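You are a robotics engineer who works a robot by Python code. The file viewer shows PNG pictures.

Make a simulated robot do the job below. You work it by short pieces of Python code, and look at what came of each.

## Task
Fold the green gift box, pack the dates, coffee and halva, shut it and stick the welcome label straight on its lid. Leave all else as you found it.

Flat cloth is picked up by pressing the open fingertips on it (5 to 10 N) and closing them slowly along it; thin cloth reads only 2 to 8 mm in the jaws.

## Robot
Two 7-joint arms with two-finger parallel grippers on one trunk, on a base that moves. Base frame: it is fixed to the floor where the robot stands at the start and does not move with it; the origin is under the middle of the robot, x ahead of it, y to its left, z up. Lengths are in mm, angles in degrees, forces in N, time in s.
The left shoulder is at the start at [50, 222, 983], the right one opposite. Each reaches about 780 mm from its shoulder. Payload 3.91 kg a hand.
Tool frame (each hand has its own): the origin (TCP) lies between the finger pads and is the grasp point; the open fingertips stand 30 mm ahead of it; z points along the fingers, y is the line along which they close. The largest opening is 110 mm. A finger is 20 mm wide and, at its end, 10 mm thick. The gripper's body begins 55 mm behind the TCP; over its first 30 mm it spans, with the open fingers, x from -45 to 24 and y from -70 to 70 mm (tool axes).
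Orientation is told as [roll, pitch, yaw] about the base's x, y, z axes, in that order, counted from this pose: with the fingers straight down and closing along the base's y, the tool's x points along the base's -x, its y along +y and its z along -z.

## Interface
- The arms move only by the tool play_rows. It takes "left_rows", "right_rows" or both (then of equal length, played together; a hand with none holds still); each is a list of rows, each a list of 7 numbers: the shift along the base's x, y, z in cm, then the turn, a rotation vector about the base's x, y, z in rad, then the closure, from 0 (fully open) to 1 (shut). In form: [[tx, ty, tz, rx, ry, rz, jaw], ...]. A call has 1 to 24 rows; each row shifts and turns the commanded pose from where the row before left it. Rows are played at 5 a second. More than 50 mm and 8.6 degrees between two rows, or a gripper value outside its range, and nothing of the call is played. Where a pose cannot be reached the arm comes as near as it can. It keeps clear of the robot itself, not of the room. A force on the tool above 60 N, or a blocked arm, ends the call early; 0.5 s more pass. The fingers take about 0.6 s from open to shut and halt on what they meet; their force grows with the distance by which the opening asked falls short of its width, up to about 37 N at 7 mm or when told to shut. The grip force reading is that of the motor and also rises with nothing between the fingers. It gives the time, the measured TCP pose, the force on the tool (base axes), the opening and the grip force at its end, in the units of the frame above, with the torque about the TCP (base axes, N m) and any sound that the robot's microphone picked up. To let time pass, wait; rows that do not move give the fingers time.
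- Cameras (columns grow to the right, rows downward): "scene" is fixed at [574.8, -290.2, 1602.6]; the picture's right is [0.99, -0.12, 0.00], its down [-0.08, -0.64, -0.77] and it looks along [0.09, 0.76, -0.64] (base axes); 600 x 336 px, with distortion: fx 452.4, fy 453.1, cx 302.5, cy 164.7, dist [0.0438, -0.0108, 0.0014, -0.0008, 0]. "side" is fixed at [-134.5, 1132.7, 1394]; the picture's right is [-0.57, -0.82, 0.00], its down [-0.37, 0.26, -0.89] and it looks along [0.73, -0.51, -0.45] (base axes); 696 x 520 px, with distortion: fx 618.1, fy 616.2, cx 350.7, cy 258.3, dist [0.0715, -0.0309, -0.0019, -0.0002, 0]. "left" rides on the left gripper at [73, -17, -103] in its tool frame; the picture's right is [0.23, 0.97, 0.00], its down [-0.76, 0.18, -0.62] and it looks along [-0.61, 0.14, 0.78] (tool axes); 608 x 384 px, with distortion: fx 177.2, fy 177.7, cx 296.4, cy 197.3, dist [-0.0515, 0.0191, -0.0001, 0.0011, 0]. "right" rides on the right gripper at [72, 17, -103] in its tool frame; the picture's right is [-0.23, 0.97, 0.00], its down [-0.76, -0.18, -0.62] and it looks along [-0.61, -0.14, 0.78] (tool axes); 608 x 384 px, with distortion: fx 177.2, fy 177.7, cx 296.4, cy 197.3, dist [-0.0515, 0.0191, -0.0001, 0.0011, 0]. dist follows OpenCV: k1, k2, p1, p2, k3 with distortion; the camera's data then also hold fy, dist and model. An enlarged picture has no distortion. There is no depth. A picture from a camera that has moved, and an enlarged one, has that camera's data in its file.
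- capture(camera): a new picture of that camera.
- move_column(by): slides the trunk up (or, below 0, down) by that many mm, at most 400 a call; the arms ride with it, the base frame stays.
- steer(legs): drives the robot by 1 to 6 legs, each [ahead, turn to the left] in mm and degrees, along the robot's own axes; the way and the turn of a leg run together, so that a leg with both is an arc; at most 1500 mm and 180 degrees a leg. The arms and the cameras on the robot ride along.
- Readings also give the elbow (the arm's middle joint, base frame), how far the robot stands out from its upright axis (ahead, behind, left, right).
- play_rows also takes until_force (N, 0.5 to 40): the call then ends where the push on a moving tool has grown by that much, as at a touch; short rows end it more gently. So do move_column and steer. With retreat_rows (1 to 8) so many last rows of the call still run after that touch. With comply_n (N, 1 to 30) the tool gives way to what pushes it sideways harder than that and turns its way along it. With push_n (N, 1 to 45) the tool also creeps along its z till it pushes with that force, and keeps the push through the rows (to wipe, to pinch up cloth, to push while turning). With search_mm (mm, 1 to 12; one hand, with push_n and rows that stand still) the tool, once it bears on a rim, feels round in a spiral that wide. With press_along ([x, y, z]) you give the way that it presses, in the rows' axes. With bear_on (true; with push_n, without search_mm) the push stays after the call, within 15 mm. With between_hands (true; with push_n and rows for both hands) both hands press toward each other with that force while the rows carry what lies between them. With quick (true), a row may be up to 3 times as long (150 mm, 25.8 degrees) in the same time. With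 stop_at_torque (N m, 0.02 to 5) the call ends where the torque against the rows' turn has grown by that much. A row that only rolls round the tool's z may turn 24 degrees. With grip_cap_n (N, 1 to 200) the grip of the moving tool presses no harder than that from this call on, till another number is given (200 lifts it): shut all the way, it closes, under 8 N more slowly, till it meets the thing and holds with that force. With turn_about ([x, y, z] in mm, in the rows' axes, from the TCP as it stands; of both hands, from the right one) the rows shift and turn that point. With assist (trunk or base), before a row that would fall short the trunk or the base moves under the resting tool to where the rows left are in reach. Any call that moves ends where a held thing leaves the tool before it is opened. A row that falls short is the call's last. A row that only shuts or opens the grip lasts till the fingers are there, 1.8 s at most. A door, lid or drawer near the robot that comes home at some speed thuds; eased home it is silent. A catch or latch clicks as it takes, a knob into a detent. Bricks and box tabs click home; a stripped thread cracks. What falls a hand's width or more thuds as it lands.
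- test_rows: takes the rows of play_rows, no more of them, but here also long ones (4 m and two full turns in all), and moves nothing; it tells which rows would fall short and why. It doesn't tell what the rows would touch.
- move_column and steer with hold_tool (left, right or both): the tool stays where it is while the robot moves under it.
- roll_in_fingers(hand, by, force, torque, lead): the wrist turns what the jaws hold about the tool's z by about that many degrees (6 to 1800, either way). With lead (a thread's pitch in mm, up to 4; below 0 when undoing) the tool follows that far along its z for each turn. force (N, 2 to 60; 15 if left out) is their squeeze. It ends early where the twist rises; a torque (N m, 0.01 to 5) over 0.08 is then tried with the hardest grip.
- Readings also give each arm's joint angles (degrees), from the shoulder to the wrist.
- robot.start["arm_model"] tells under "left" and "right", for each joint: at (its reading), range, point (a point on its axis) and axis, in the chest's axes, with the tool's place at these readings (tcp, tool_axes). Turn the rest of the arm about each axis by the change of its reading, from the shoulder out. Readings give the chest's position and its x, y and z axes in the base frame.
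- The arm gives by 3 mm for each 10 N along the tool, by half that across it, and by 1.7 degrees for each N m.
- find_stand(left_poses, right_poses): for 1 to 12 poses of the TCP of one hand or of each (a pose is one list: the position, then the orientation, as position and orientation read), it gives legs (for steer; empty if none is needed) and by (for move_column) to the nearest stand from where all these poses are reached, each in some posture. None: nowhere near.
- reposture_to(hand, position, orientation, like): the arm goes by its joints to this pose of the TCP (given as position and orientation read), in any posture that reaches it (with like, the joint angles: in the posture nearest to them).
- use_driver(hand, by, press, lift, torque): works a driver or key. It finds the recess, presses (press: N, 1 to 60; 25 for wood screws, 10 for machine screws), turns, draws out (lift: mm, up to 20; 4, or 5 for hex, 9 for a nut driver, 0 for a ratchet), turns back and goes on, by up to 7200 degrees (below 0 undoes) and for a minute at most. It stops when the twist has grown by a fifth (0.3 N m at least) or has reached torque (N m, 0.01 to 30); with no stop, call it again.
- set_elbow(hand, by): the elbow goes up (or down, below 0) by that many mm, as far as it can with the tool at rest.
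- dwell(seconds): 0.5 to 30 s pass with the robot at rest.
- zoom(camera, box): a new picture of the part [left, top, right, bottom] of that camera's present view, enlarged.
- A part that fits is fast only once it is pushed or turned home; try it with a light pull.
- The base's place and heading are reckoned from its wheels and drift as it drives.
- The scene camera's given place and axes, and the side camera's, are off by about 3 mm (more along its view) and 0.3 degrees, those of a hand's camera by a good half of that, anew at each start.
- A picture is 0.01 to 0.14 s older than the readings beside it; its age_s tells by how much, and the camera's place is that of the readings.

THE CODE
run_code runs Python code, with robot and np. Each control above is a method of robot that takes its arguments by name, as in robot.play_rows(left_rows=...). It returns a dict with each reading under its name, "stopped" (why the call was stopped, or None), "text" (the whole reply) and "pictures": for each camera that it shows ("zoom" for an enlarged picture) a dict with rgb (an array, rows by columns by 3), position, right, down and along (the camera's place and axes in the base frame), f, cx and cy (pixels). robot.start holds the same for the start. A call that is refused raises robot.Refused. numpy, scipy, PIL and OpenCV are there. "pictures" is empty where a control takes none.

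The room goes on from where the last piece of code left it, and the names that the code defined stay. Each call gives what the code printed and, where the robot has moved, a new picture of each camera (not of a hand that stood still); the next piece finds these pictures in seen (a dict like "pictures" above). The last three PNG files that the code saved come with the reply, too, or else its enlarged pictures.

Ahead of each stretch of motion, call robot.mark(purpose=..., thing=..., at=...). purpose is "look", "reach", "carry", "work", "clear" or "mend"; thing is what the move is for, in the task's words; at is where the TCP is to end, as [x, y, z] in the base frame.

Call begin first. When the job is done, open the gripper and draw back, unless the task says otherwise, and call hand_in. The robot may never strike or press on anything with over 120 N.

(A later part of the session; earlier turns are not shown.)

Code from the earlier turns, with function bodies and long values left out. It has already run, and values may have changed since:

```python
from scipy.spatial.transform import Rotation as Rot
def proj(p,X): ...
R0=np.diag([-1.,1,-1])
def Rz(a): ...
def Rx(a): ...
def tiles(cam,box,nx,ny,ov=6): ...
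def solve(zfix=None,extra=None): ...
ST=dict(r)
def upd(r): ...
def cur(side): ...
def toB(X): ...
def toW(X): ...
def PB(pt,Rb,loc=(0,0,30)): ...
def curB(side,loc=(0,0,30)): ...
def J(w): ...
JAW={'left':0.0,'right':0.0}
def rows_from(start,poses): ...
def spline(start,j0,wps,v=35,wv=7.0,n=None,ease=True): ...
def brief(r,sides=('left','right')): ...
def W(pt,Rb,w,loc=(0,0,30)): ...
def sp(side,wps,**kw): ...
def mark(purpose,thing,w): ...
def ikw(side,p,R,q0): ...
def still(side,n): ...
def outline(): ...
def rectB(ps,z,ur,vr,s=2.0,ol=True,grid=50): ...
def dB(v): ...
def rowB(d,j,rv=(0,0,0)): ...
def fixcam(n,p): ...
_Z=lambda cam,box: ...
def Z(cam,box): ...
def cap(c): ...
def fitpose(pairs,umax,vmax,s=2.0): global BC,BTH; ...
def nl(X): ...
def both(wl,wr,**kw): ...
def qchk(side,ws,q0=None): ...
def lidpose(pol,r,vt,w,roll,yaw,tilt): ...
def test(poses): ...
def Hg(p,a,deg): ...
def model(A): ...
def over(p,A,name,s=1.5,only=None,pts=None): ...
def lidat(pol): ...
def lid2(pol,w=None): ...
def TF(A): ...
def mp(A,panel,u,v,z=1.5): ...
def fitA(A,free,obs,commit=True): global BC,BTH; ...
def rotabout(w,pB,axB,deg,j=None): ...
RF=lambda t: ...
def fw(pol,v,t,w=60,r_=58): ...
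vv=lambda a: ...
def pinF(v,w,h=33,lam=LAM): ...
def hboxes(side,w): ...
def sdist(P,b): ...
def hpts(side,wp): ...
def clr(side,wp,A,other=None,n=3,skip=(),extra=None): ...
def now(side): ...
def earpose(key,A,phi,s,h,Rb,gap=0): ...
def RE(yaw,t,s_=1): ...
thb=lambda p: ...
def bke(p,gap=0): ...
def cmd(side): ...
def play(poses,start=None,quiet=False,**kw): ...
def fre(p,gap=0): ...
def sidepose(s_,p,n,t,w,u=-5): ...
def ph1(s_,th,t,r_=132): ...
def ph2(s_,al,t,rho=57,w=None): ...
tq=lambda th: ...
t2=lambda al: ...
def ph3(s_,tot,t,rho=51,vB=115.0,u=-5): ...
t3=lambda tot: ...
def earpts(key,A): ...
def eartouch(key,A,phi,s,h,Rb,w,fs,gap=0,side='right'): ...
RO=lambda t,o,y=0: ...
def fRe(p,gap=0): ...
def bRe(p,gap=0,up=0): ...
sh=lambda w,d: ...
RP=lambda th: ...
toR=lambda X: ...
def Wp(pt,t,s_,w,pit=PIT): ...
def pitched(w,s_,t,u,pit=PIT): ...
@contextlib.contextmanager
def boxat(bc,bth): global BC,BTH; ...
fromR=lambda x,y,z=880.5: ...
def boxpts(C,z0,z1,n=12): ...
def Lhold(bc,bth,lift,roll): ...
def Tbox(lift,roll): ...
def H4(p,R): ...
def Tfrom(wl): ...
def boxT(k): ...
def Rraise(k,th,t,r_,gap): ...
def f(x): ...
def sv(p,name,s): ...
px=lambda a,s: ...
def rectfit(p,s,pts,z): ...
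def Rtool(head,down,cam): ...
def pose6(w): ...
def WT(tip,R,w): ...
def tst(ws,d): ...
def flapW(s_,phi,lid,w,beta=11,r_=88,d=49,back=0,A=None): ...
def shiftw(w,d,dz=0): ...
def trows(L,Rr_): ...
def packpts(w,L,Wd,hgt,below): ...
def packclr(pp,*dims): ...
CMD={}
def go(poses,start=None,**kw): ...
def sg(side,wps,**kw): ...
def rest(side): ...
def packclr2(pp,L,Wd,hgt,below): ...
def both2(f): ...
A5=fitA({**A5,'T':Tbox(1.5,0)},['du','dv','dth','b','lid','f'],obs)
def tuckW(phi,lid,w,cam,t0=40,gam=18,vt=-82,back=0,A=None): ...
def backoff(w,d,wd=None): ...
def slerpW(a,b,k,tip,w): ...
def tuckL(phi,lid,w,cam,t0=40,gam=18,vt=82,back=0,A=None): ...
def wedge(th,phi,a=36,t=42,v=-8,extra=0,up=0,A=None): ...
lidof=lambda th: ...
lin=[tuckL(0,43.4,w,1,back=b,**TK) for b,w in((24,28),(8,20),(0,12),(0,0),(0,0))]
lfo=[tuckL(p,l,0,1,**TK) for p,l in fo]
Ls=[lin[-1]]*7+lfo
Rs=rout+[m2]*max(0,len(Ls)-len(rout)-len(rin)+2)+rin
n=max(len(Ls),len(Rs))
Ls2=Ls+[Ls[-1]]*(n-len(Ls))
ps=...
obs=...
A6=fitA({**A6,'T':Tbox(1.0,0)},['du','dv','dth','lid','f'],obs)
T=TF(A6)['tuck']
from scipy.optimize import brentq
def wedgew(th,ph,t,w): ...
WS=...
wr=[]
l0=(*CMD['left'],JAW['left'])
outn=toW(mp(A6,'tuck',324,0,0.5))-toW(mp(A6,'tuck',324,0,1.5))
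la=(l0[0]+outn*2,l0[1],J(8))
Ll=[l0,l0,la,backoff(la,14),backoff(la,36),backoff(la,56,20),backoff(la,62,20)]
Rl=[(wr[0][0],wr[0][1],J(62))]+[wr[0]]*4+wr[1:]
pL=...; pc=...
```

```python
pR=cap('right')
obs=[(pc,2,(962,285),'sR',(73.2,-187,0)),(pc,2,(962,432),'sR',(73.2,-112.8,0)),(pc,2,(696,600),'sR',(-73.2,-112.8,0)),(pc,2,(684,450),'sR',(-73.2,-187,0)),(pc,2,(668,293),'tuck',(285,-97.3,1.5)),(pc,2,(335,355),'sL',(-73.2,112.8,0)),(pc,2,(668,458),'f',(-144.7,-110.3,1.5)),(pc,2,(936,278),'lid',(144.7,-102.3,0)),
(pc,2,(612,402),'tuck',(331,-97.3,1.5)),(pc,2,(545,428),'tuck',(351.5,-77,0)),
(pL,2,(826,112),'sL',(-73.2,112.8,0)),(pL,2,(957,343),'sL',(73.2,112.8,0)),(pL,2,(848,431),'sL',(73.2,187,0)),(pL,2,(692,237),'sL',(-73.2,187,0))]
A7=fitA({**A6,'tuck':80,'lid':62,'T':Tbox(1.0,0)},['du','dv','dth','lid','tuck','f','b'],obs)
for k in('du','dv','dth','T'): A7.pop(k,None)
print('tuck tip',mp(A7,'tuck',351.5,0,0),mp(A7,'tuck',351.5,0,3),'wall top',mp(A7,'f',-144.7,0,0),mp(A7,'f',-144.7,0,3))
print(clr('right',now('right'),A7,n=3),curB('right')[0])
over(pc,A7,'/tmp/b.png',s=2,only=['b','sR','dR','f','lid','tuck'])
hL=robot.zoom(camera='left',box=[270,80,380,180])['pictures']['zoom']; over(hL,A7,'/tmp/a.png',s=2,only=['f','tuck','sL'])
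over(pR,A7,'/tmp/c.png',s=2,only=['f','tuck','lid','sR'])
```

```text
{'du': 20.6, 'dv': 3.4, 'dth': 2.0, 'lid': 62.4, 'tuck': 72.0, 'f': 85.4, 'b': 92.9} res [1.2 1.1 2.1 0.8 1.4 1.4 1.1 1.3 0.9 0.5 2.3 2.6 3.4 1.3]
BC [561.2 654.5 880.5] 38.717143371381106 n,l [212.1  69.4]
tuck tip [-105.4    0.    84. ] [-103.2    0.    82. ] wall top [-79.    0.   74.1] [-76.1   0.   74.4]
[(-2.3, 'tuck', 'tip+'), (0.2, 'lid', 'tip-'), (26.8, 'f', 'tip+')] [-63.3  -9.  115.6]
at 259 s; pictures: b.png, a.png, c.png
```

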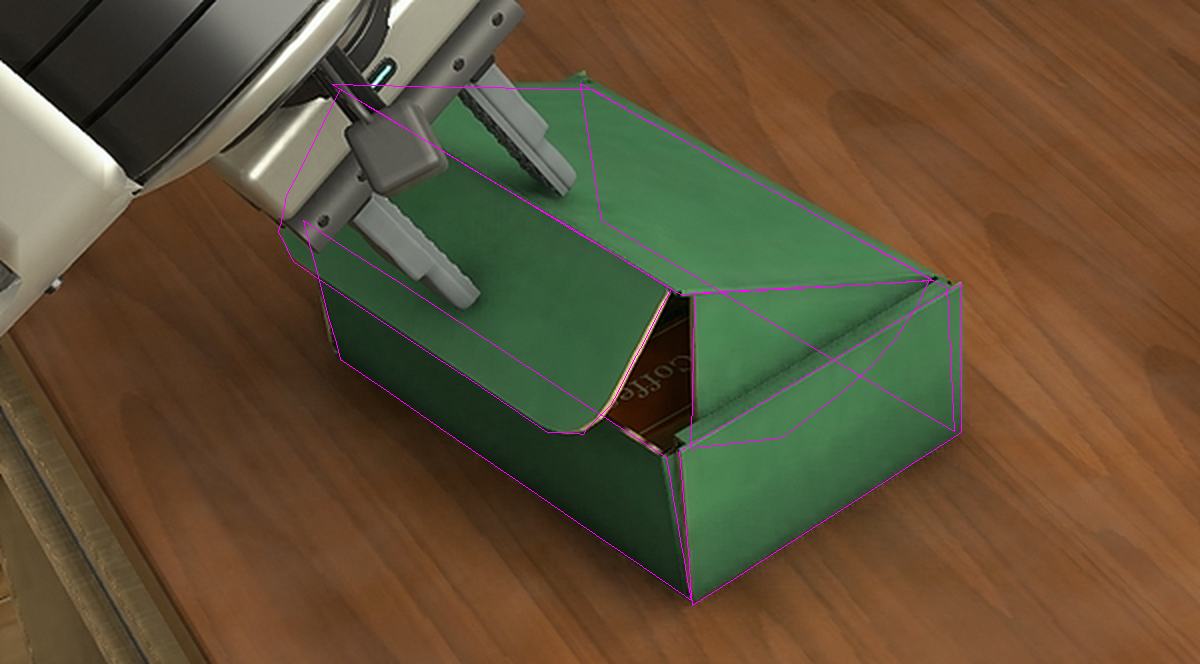

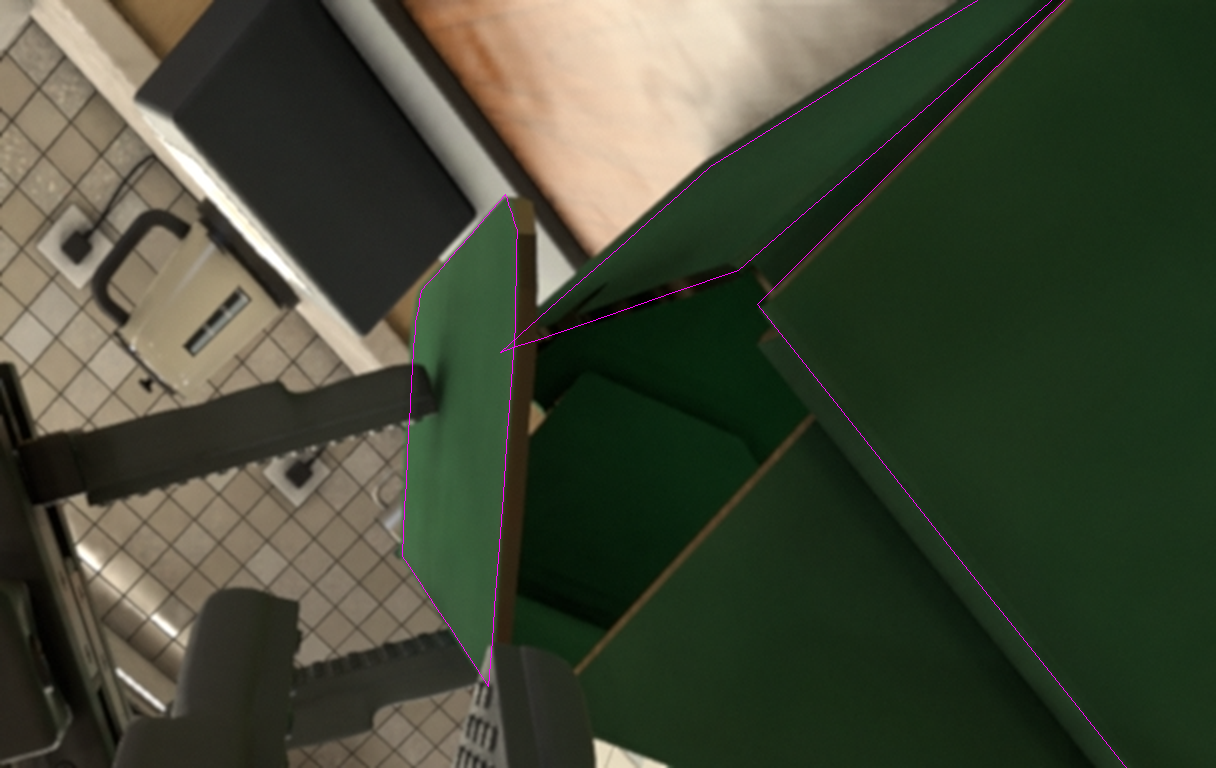

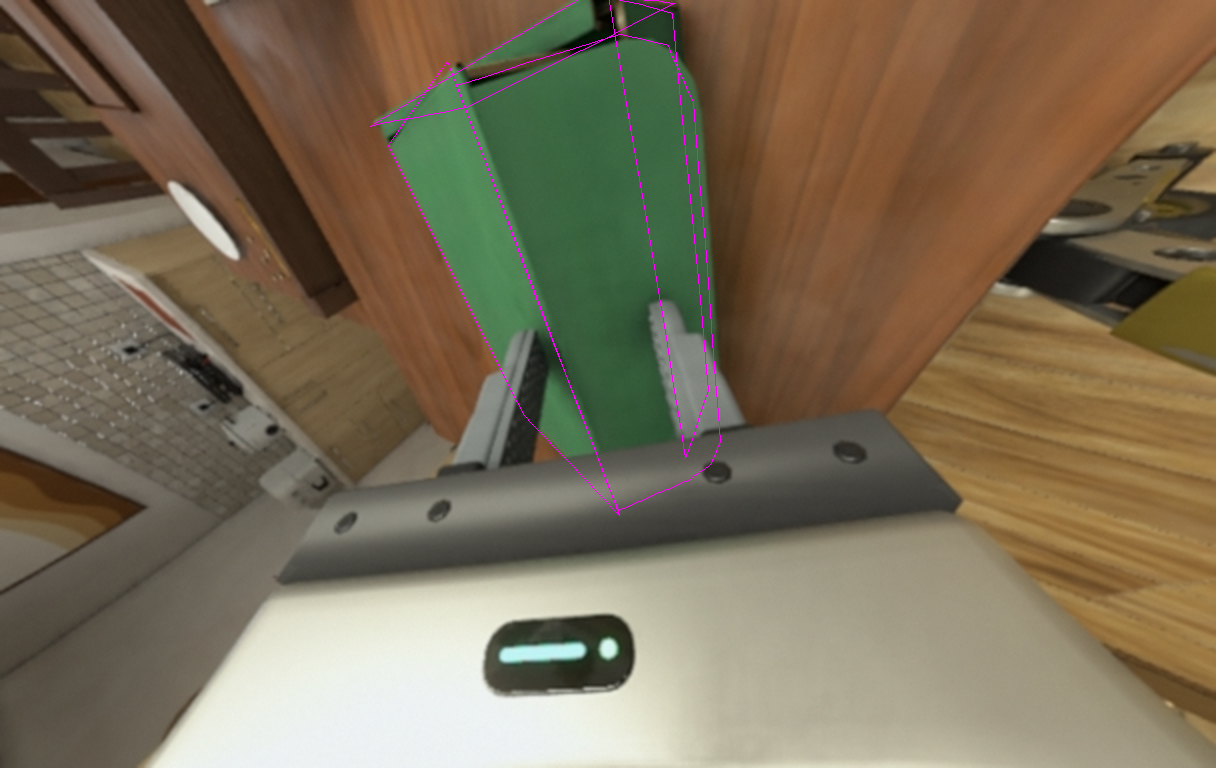

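```python
A5.update(b=91.5,f=85.4)
def wedgew(th,ph,t,w,v=22,mar=0,up=0):
    a=brentq(lambda a:wedge(th,ph,a=a,t=t)[2]-w,8,110); r_=wedge(th,ph,a=a,t=t,v=v); pit=r_[1]+mar
    PT=toB(r_[0][0]+r_[0][1]@[0,w/2,30]); return backoff(W(PT,RF(pit),w,loc=(0,w/2,30)),up),a,pit
wl_,a,pit=wedgew(57,47,52,72,up=8,mar=3); print(a,pit,toB(wl_[0]+30*wl_[1][:,2]),curB('right')[0])
c0=(*CMD['right'],JAW['right']); w1=backoff(c0,16,52)
pp=sg('right',[w1,wl_],v=18)
mark('mend','green gift box',wl_); r=go({'right':pp})
A8={**A7,'tuck':47,'lid':60}
pc=Z('scene',[180,85,310,190]); over(pc,A8,'/tmp/b.png',s=2,only=['b','sR','dR','f','lid','tuck'])
pL=cap('left'); over(pL,A8,'/tmp/c.png',s=2,only=['sL','dL','lid','f','tuck'])
```

```text
24.27638318817533 2.3320393621385054 [-62.2  22.  148.7] [-63.3  -9.  115.6]
right tipB [-62.5  23.  148.7] zdir [   4.    0. -100.] F(B) [ 0.1 -0.3  0.7] T(B)*100 [-0.8  0.6 -1. ] w 71.6 q [ 124.    6. -110.   77.  124.  -83.  -38.]
t: 261.1 | right joints allow a turn about the tool's z of: [230.0, -140.0]
at 261 s; pictures: scene, right, side, b.png, c.png
```

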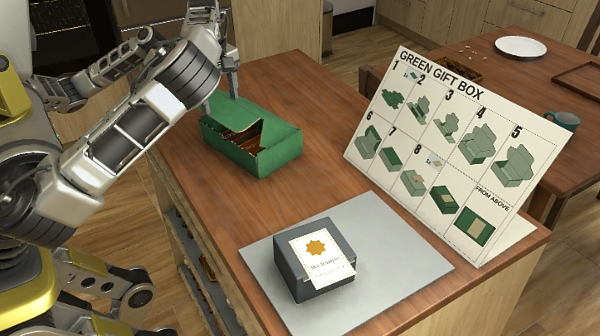

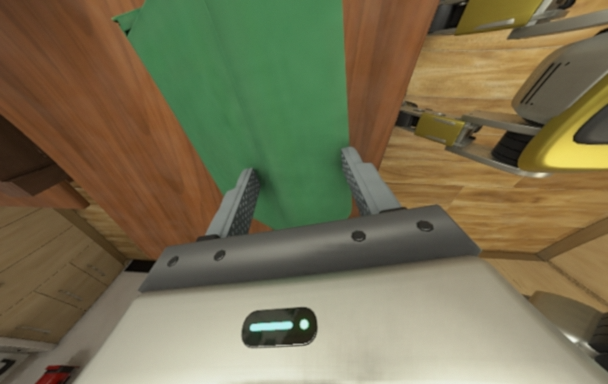

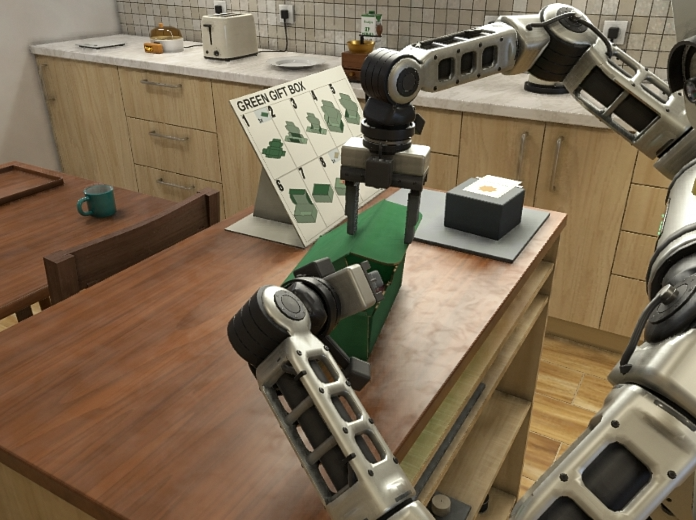

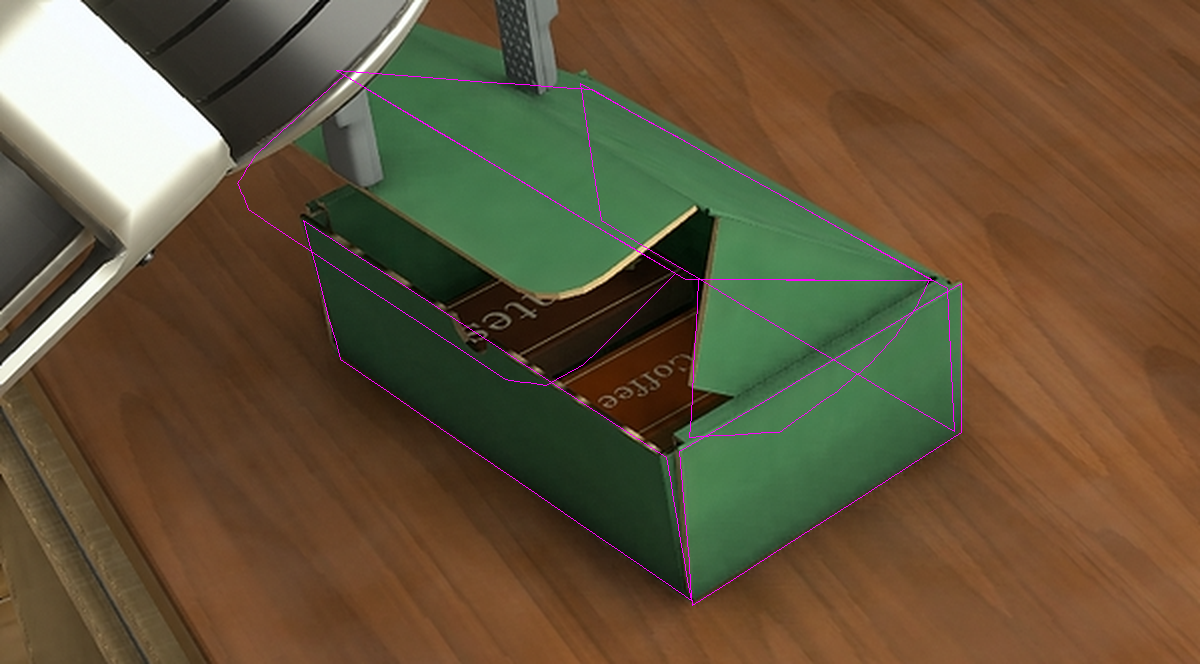

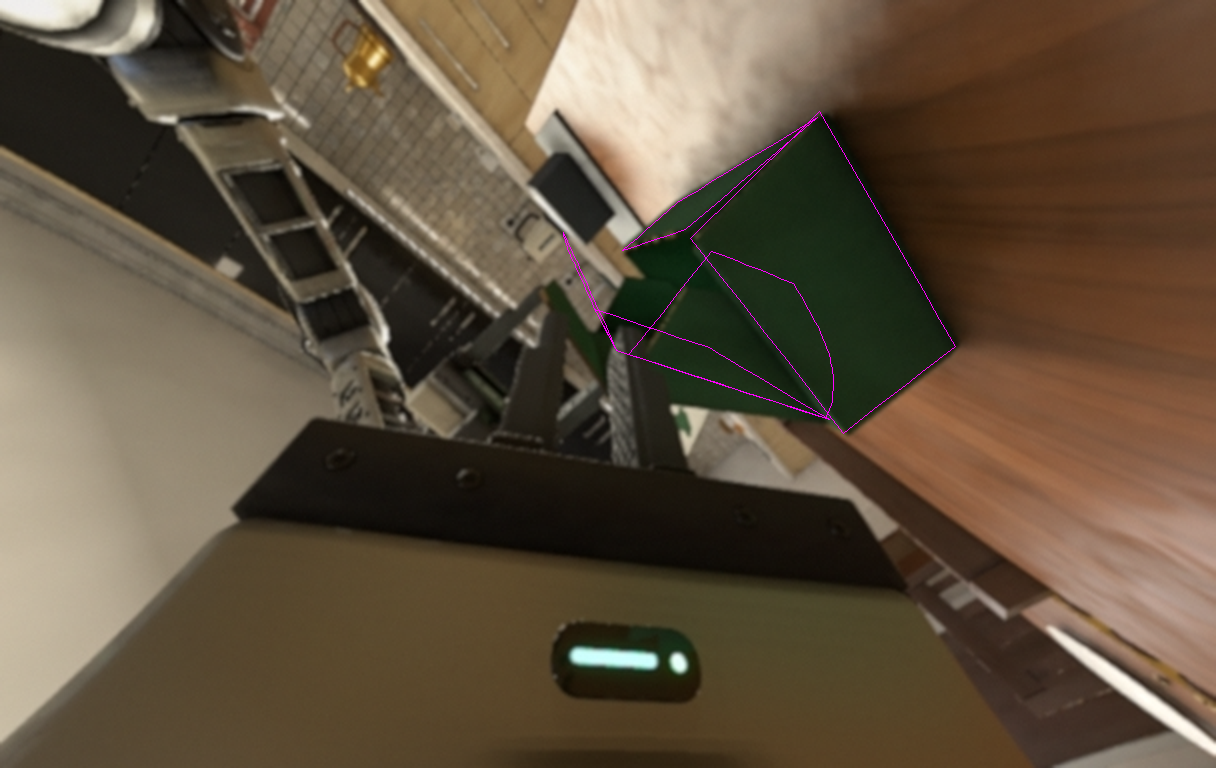

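```python
obs=[(pc,2,(697,208),'tuck',(285,-97.3,1.5)),(pc,2,(717,218),'dR',(277,-102.3,1.5)),(pc,2,(692,385),'dR',(255.2,-165.6,1.5)),(pc,2,(507,281),'tuck',(351.5,-70,1.5)),(pc,2,(598,283),'tuck',(331,-97.3,1.5)),(pc,2,(936,278),'lid',(144.7,-102.3,0))]
A8=fitA({**A7,'tuck':47,'lid':50},['lid','tuck','b'],obs,commit=False)
print(clr('right',now('right'),A8,n=3))
PT=toB(cur('right')[0]+cur('right')[1]@[0,36,30]); print('near tip in tuck',(np.linalg.inv(TF(A8)['tuck'])@np.r_[PT,1])[:3]-[284,0,1.5])
bs=lambda du,v=45,z=28,dn=0: W((73.2+10.5+du,v,z),Rz(-4)@Rx(-52)@R0,0)
for w in(bs(0),bs(8)): print(clr('left',w,A8,other=now('right'),n=4))
l0=(*CMD['left'],JAW['left']); wS=bs(0.5); wP=backoff(bs(12),45)
m1=slerpW(l0,wP,0.55,(20,160,125),8); m2=slerpW(l0,wP,0.95,(88,135,85),0)
pl_=sg('left',[m1,m2,wP,bs(8),wS],v=34,wv=7.8)
print(len(pl_),np.degrees(Rot.from_matrix(wP[1]@l0[1].T).magnitude()),[clr('left',w,A8,other=now('right'),n=1)[0] for w in pl_]); qchk('left',pl_[::3]+[wS]); print(trows(pl_,None))
```

```text
{'lid': 49.6, 'tuck': 46.6, 'b': 93.0} res [0.9 1.8 1.7 0.5 1.2 0.7]
[(-3.9, 'tuck', 'tip+'), (1.5, 'lid', 'tip-'), (67.9, 'dL', 'tip-')]
near tip in tuck [56.8 23.   2.7]
[(0.7, 'sL', 'mount+'), (2.0, 'b', 'tip-'), (4.4, 'iL', 'mount-'), (5.3, 'bL', 'mount+')]
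[(1.9, 'sL', 'body'), (6.2, 'b', 'body'), (7.1, 'bL', 'body'), (7.7, 'iL', 'body')]
13 63.31033531465343 [(42.0, 'dL', 'tip+'), (46.5, 'lid', 'tip-'), (48.6, 'dL', 'tip-'), (51.5, 'dL', 'tip-'), (53.4, 'lid', 'tip-'), (52.1, 'dL', 'tip-'), (47.0, 'dL', 'tip-'), (33.3, 'sL', 'tip-'), (16.6, 'sL', 'tip-'), (14.4, 'sL', 'tip-'), (15.9, 'sL', 'fing+'), (9.8, 'sL', 'body'), (1.2, 'sL', 'mount+')]
[ 33.  47. -14. 104. 120. -78. -15.] 0.0 elbowB [-245.  488.   65.]
[ 43.  47. -21.  93. 116. -81.   1.] 0.0 elbowB [-218.  481.   90.]
[ 57.  42. -32.  77. 107. -84.  19.] 0.0 elbowB [-178.  447.  116.]
[ 65.  30. -41.  60.  99. -83.  27.] 0.0 elbowB [-146.  386.  128.]
[ 61.  25. -44.  62.  96. -76.  30.] 0.0 elbowB [-147.  363.  108.]
[ 62.  25. -44.  62.  96. -76.  30.] 0.0 elbowB [-147.  363.  109.]
every row is in reach
at 261 s; pictures: scene, side
```

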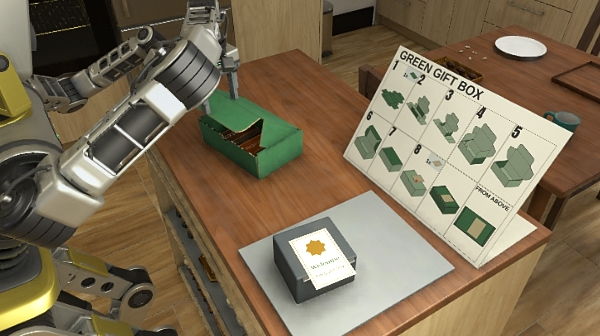

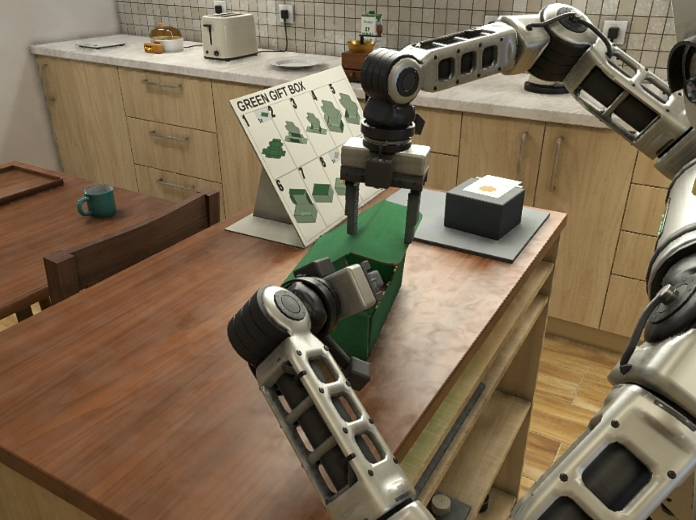

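```python
bs=lambda du,v=50,z=33: W((82.5+du,v,z),Rz(-7)@Rx(-52)@R0,0)
wS=bs(0); wP=backoff(bs(10),45); m1=slerpW(l0,wP,0.55,(20,160,125),8); m2=slerpW(l0,wP,0.95,(90,138,90),0)
pl_=sg('left',[m1,m2,wP,bs(7),wS],v=34,wv=7.8); print(clr('left',wS,A8,other=now('right'),n=4))
A5.update(b=92.5)
WS=[(53.5,54,56,72),(54,64,55,72),(54.5,74,54,72),(55,84,53,72),(55.5,93,52,72),(56.5,101,50,72),(58,106,48,72),(61,107,45,72),(64.5,107,41,72),(68,106,37,72)]
wr=[]
for th,ph,t,w in WS:
    p_,a,pit=wedgew(th,ph,t,w,v=24,mar=2 if th<56 else 0); wr.append(p_); A={**A8,'b':92.5,'lid':lidof(th),'tuck':ph}; print(th,ph,round(a,1),round(pit,1),toB(p_[0]+30*p_[1][:,2]).round(1),'tip',mp(A,'tuck',351.5,0,0).round(0),clr('right',p_,A,other=wS,n=4))
print(trows(None,wr))
if test({'left':pl_}):
    mark('mend','green gift box',wS); r=go({'left':pl_})
```

```text
[(0.8, 'b', 'tip-'), (2.4, 'sL', 'mount+'), (6.3, 'iL', 'mount-'), (6.8, 'lid', 'fing-')]
53.5 54 21.3 5.1 [-61.5  24.  145.1] tip [-108.    0.  138.] [(0.3, 'tuck', 'tip+'), (1.9, 'lid', 'tip-'), (66.9, 'dL', 'tip-'), (68.9, 'f', 'tip+')]
54 64 26.1 10.3 [-58.   24.  138.2] tip [-104.    0.  126.] [(-0.0, 'tuck', 'tip+'), (1.8, 'lid', 'tip-'), (58.2, 'f', 'tip+'), (66.9, 'dL', 'tip-')]
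54.5 74 32.4 13.9 [-53.1  24.  131.5] tip [-99.   0. 114.] [(0.3, 'tuck', 'tip+'), (1.9, 'lid', 'tip-'), (48.2, 'f', 'tip+'), (66.9, 'dL', 'tip-')]
55 84 40.5 15.7 [-46.8  24.  125. ] tip [-91.   0. 104.] [(0.9, 'tuck', 'tip+'), (1.7, 'lid', 'tip-'), (39.1, 'f', 'tip+'), (66.9, 'dL', 'tip-')]
55.5 93 49.4 15.5 [-40.   24.  119.4] tip [-83.   0.  97.] [(1.0, 'tuck', 'tip+'), (2.1, 'lid', 'tip-'), (32.0, 'f', 'tip+'), (66.9, 'dL', 'tip-')]
56.5 101 59.0 11.5 [-32.9  24.  112.8] tip [-75.   0.  90.] [(0.0, 'lid', 'tip-'), (0.0, 'tuck', 'tip+'), (27.9, 'f', 'tip+'), (66.8, 'dL', 'tip-')]
58 106 65.4 9.9 [-28.8  24.  108.7] tip [-70.   0.  84.] [(0.4, 'lid', 'tip-'), (1.0, 'tuck', 'tip+'), (25.3, 'f', 'tip+'), (64.4, 'otherhand', 'fing-')]
61 107 67.9 9.7 [-28.7  24.  104.3] tip [-69.   0.  76.] [(-0.0, 'tuck', 'tip+'), (0.5, 'lid', 'tip-'), (21.1, 'f', 'tip+'), (62.5, 'b', 'tip-')]
64.5 107 69.6 9.4 [-29.2  24.   99.9] tip [-69.   0.  68.] [(0.0, 'lid', 'tip-'), (0.2, 'tuck', 'tip+'), (16.9, 'f', 'tip+'), (60.4, 'b', 'tip-')]
68 106 70.2 9.4 [-30.5  24.   95.8] tip [-69.   0.  60.] [(0.3, 'lid', 'tip-'), (0.5, 'tuck', 'tip+'), (12.7, 'f', 'tip+'), (59.4, 'b', 'tip-')]
every row is in reach
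TEST: every row is in reach
left tipB [83.6 50.5 33.1] zdir [-10. -78. -62.] F(B) [ 1.1  0.3 -0.8] T(B)*100 [-2.2  0.5  0. ] w 0.0 q [ 63.  24. -44.  59.  98. -79.  26.]
t: 264.1 | left joints allow a turn about the tool's z of: [190.0, -150.0]
at 264 s; pictures: scene, left, side
```

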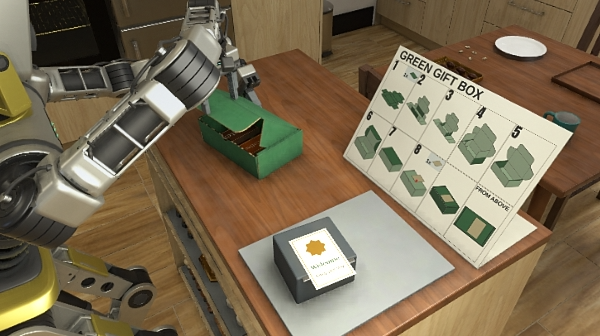

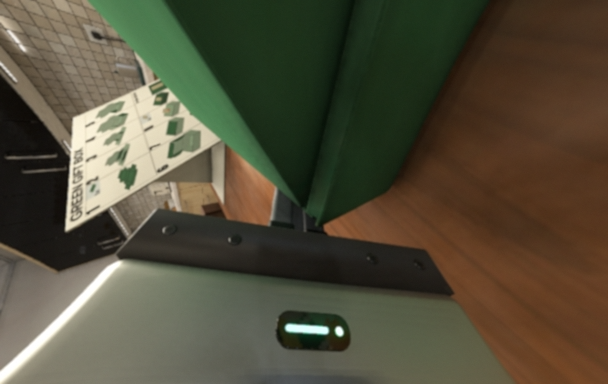

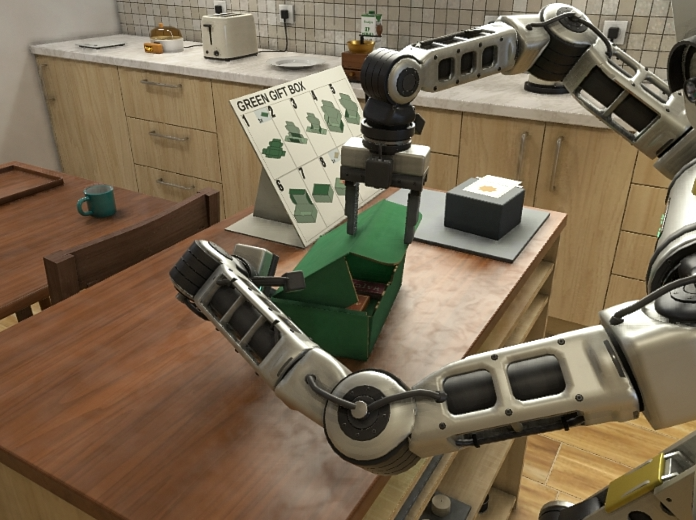

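```python
mark('work','green gift box',wr[-1]); r=go({'right':wr[:7]}); brief(r,('left',))
A9={**A8,'b':92,'lid':56,'tuck':106}
pc=Z('scene',[180,85,310,190]); over(pc,A9,'/tmp/b.png',s=2,only=['b','sR','dR','f','lid','tuck'])
ps=Z('side',[330,205,440,320]); over(ps,A9,'/tmp/a.png',s=1.6,only=['sL','lid','tuck','f'])
```

```text
right tipB [-31.7  23.7 109.9] zdir [ 18.  -0. -98.] F(B) [-4.1  0.1  2.7] T(B)*100 [1.6 5.2 5. ] w 72.4 q [ 121.    5. -113.   80.  116.  -72.  -35.]
t: 266.1 | right joints allow a turn about the tool's z of: [230.0, -140.0]
left tipB [84.1 50.7 33.2] zdir [ -9. -78. -62.] F(B) [2.2 0.5 0.4] T(B)*100 [-2.7 -1.7  5. ] w 0.0 q [ 63.  24. -44.  59.  97. -79.  26.]
t: 266.1 | right joints allow a turn about the tool's z of: [230.0, -140.0]
at 266 s; pictures: scene, right, side, b.png, a.png
```

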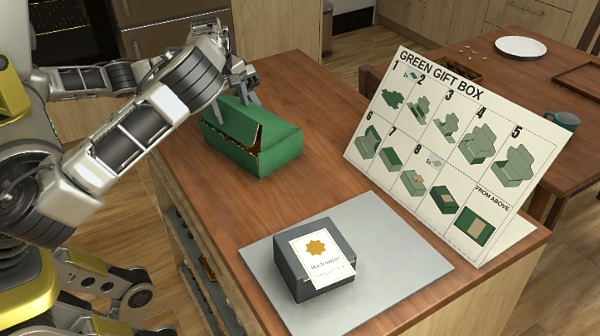

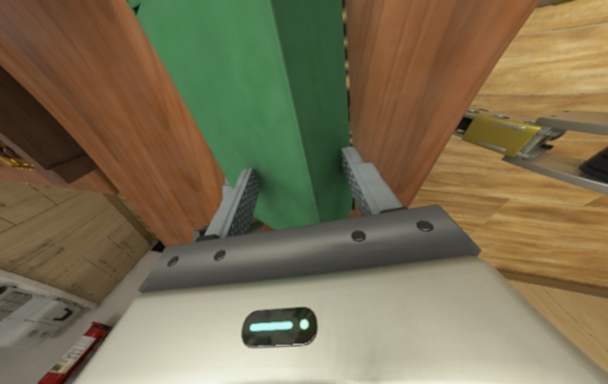

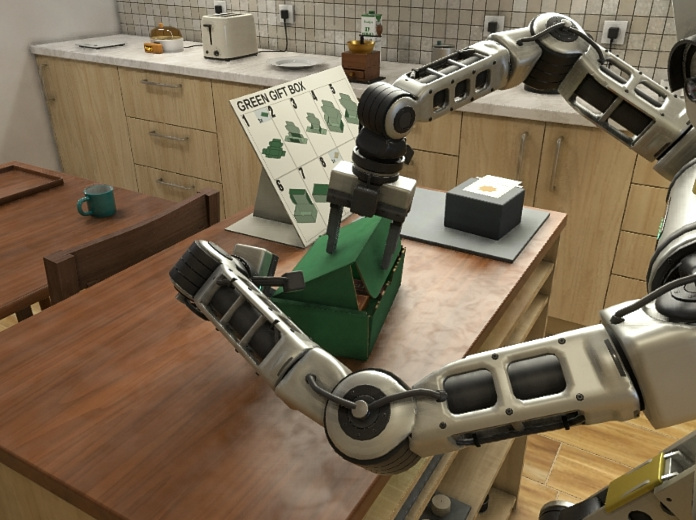

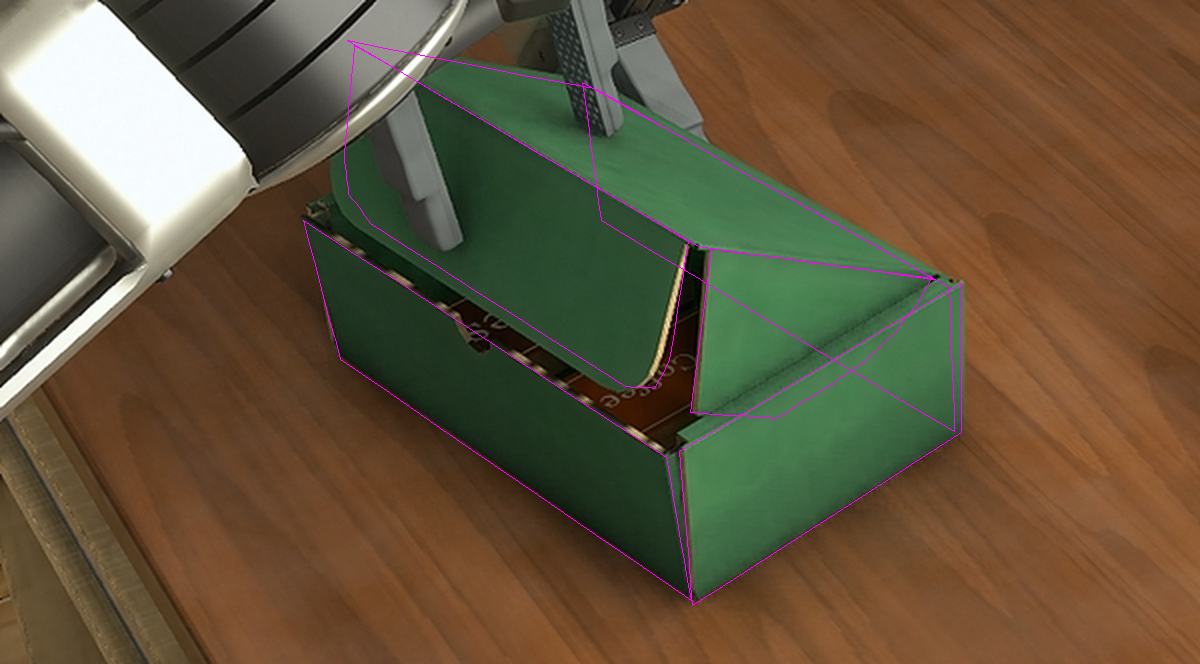

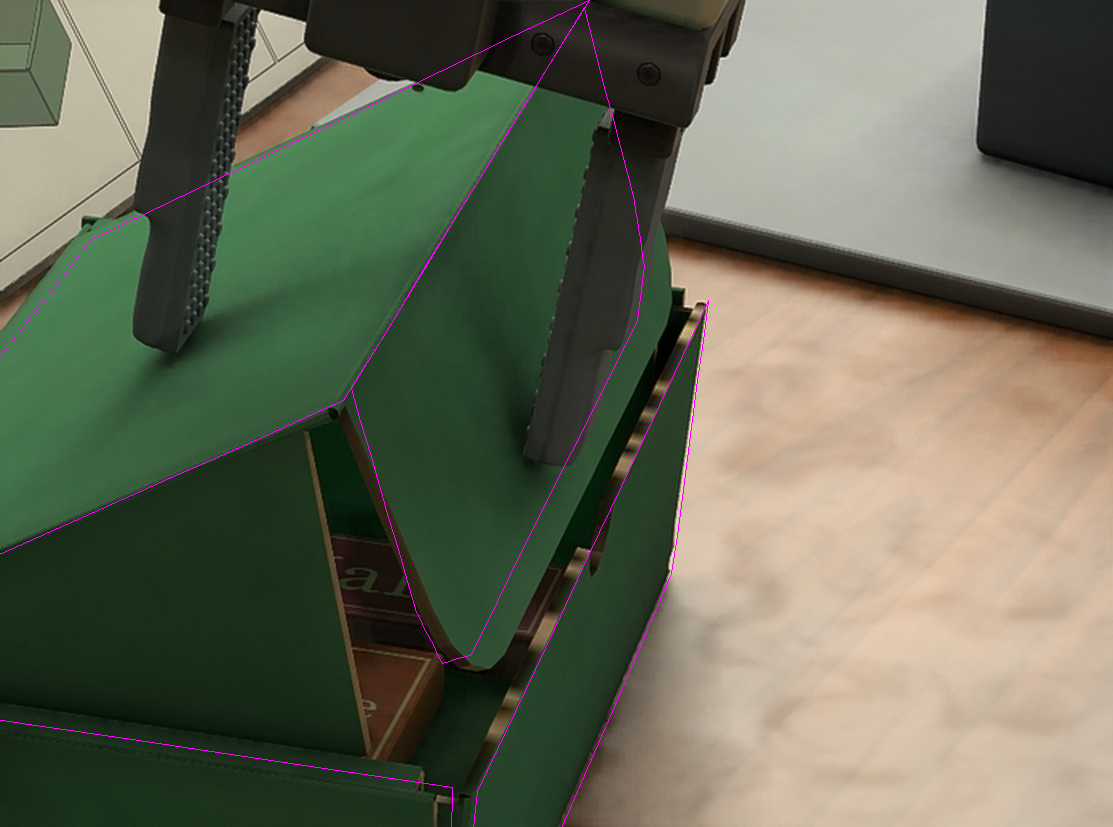

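```python
WS=[(58.3,110.5,47,72),(60.5,111.5,45,72),(63.5,111,42,72),(66.5,110,39,72),(69.5,108,35,72)]
wr=[]
for th,ph,t,w in WS:
    p_,a,pit=wedgew(th,ph,t,w,v=24); wr.append(p_); A={**A8,'b':92.5,'lid':lidof(th),'tuck':ph}; print(th,ph,round(a,1),round(pit,1),toB(p_[0]+30*p_[1][:,2]).round(1),clr('right',p_,A,other=wS,n=4))
r=go({'right':wr},until_force=7); brief(r,('left',))
A9={**A8,'b':92,'lid':67.5,'tuck':103}
pc=Z('scene',[180,85,310,190]); over(pc,A9,'/tmp/b.png',s=2,only=['b','sR','dR','f','lid','tuck'])
ps=Z('side',[330,205,440,320]); over(ps,A9,'/tmp/a.png',s=1.6,only=['sL','lid','tuck','f'])
```

```text
58.3 110.5 70.4 8.1 [-25.   24.  106.9] [(0.4, 'lid', 'tip-'), (0.6, 'tuck', 'tip+'), (25.6, 'f', 'tip+'), (60.2, 'b', 'tip-')]
60.5 111.5 72.2 8.1 [-24.8  24.  103.7] [(0.0, 'tuck', 'tip+'), (1.0, 'lid', 'tip-'), (22.6, 'f', 'tip+'), (58.2, 'b', 'tip-')]
63.5 111 72.7 8.5 [-26.1  24.  100.2] [(0.4, 'tuck', 'tip+'), (0.7, 'lid', 'tip-'), (18.6, 'f', 'tip+'), (57.4, 'b', 'tip-')]
66.5 110 72.7 9.0 [-27.5  24.   96.8] [(0.3, 'tuck', 'tip+'), (0.6, 'lid', 'tip-'), (14.5, 'f', 'tip+'), (57.1, 'b', 'tip-')]
69.5 108 72.2 8.8 [-29.4  24.   93.8] [(-0.0, 'tuck', 'tip+'), (0.9, 'lid', 'tip-'), (11.3, 'f', 'tip+'), (57.3, 'b', 'tip-')]
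right tipB [-29.8  23.9  96.7] zdir [ 17.  -0. -99.] F(B) [-3.9 -0.6  7.2] T(B)*100 [ -2.7 -27.3  -1. ] w 72.5 q [ 120.    4. -115.   79.  117.  -71.  -35.]
t: 267.6 | right joints allow a turn about the tool's z of: [230.0, -140.0]
left tipB [84.1 50.8 33.5] zdir [ -9. -78. -62.] F(B) [4.4 0.5 1.3] T(B)*100 [-0.5 -8.6  8. ] w 0.0 q [ 63.  24. -44.  59.  97. -79.  26.]
t: 267.6 | right joints allow a turn about the tool's z of: [230.0, -140.0]
at 268 s; pictures: scene, right, side, b.png, a.png
```

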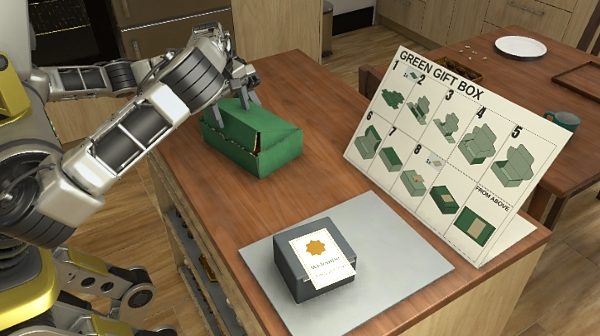

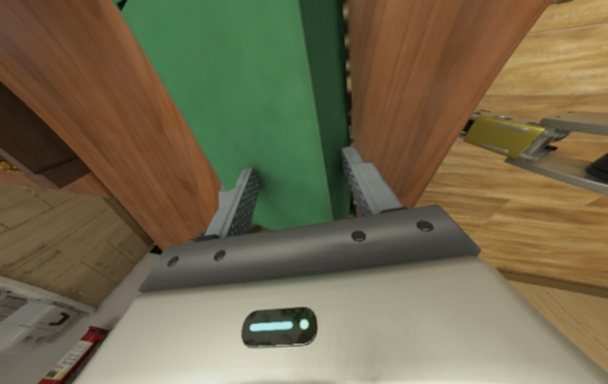

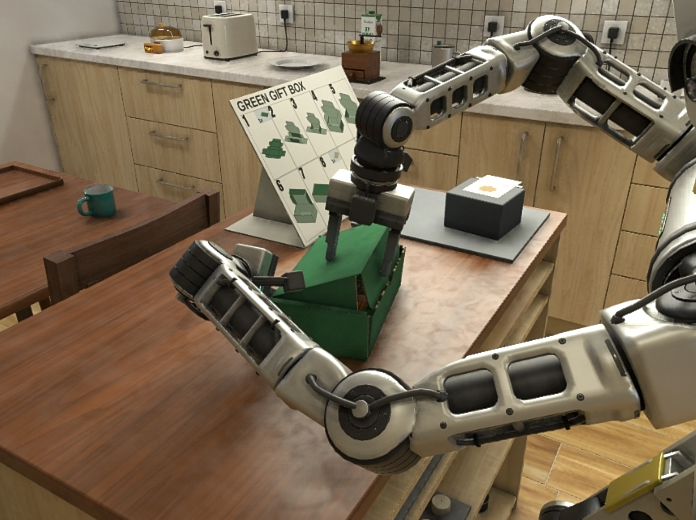

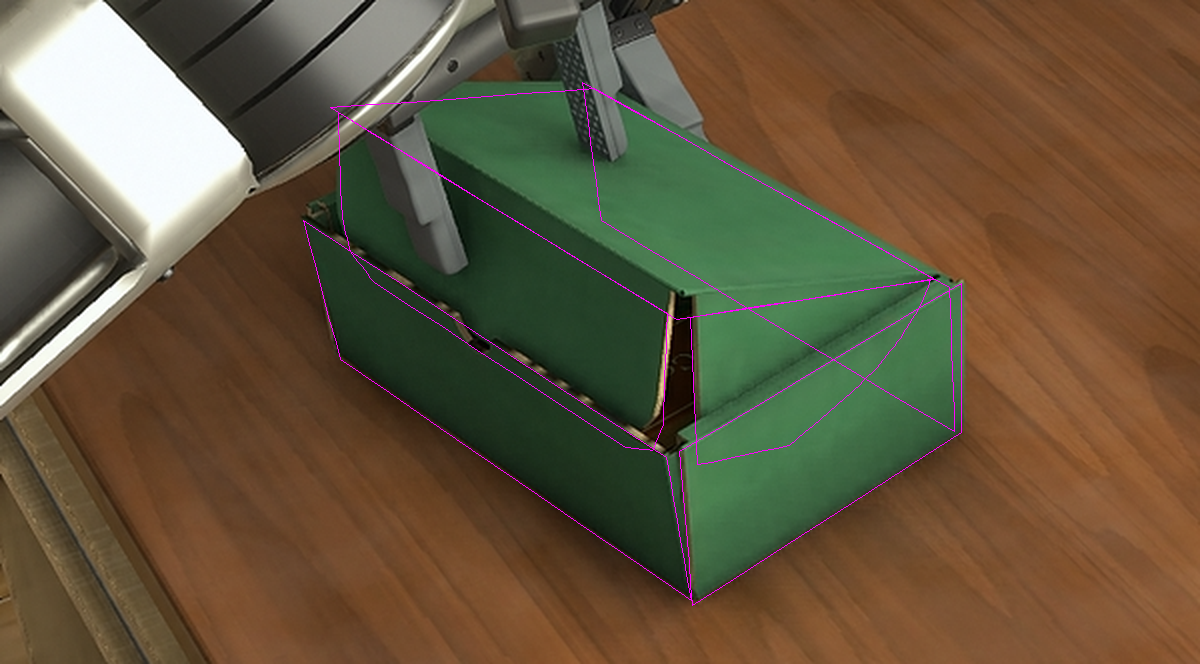

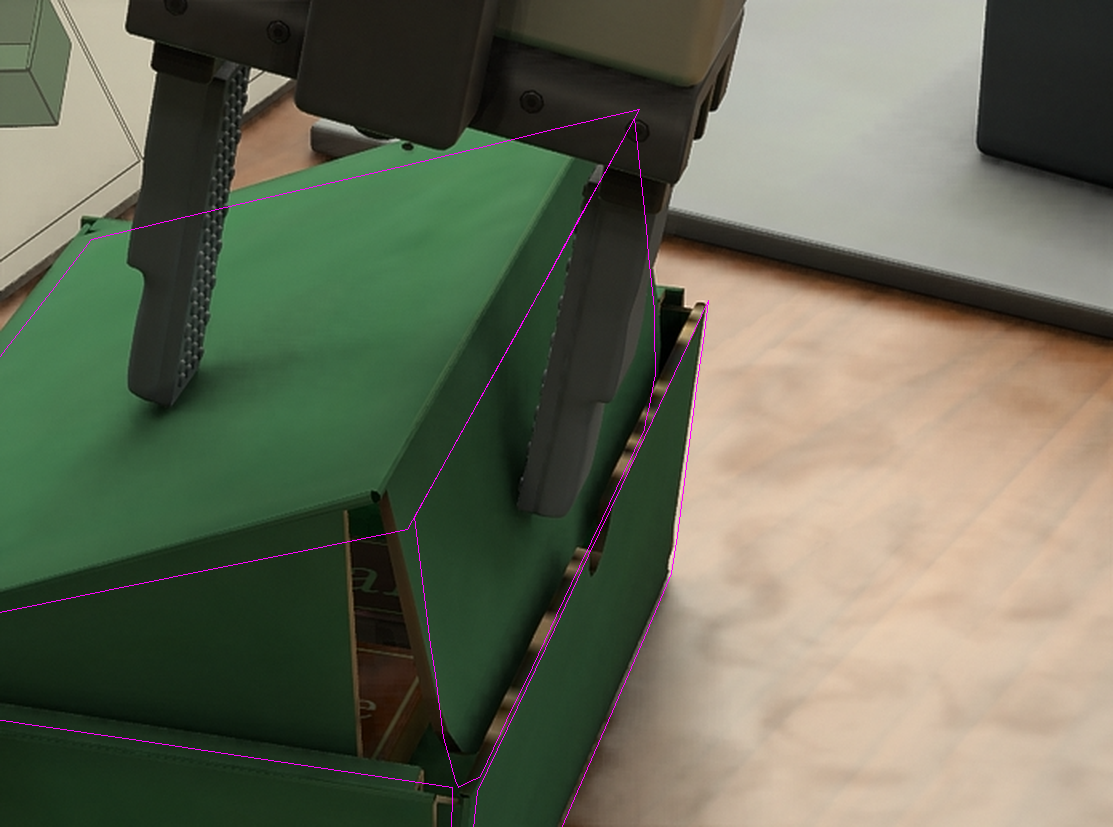

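```python
ps=cap('scene'); pd=cap('side'); pr=cap('right'); pl=cap('left')
c=proj(ps,toW([0,0,60]))[0]; print(c); c2=proj(pd,toW([0,0,60]))[0]; print(c2)
zs=Z('scene',[c[0]-80,c[1]-60,c[0]+80,c[1]+50]); zd=Z('side',[c2[0]-100,c2[1]-90,c2[0]+100,c2[1]+70])
sv(zs,'a.png',1.6); sv(zd,'b.png',1.5); sv(pr,'c.png',2)
```

```text
[250.1 129. ]
[342.1 278.9]
at 268 s; pictures: a.png, b.png, c.png
```

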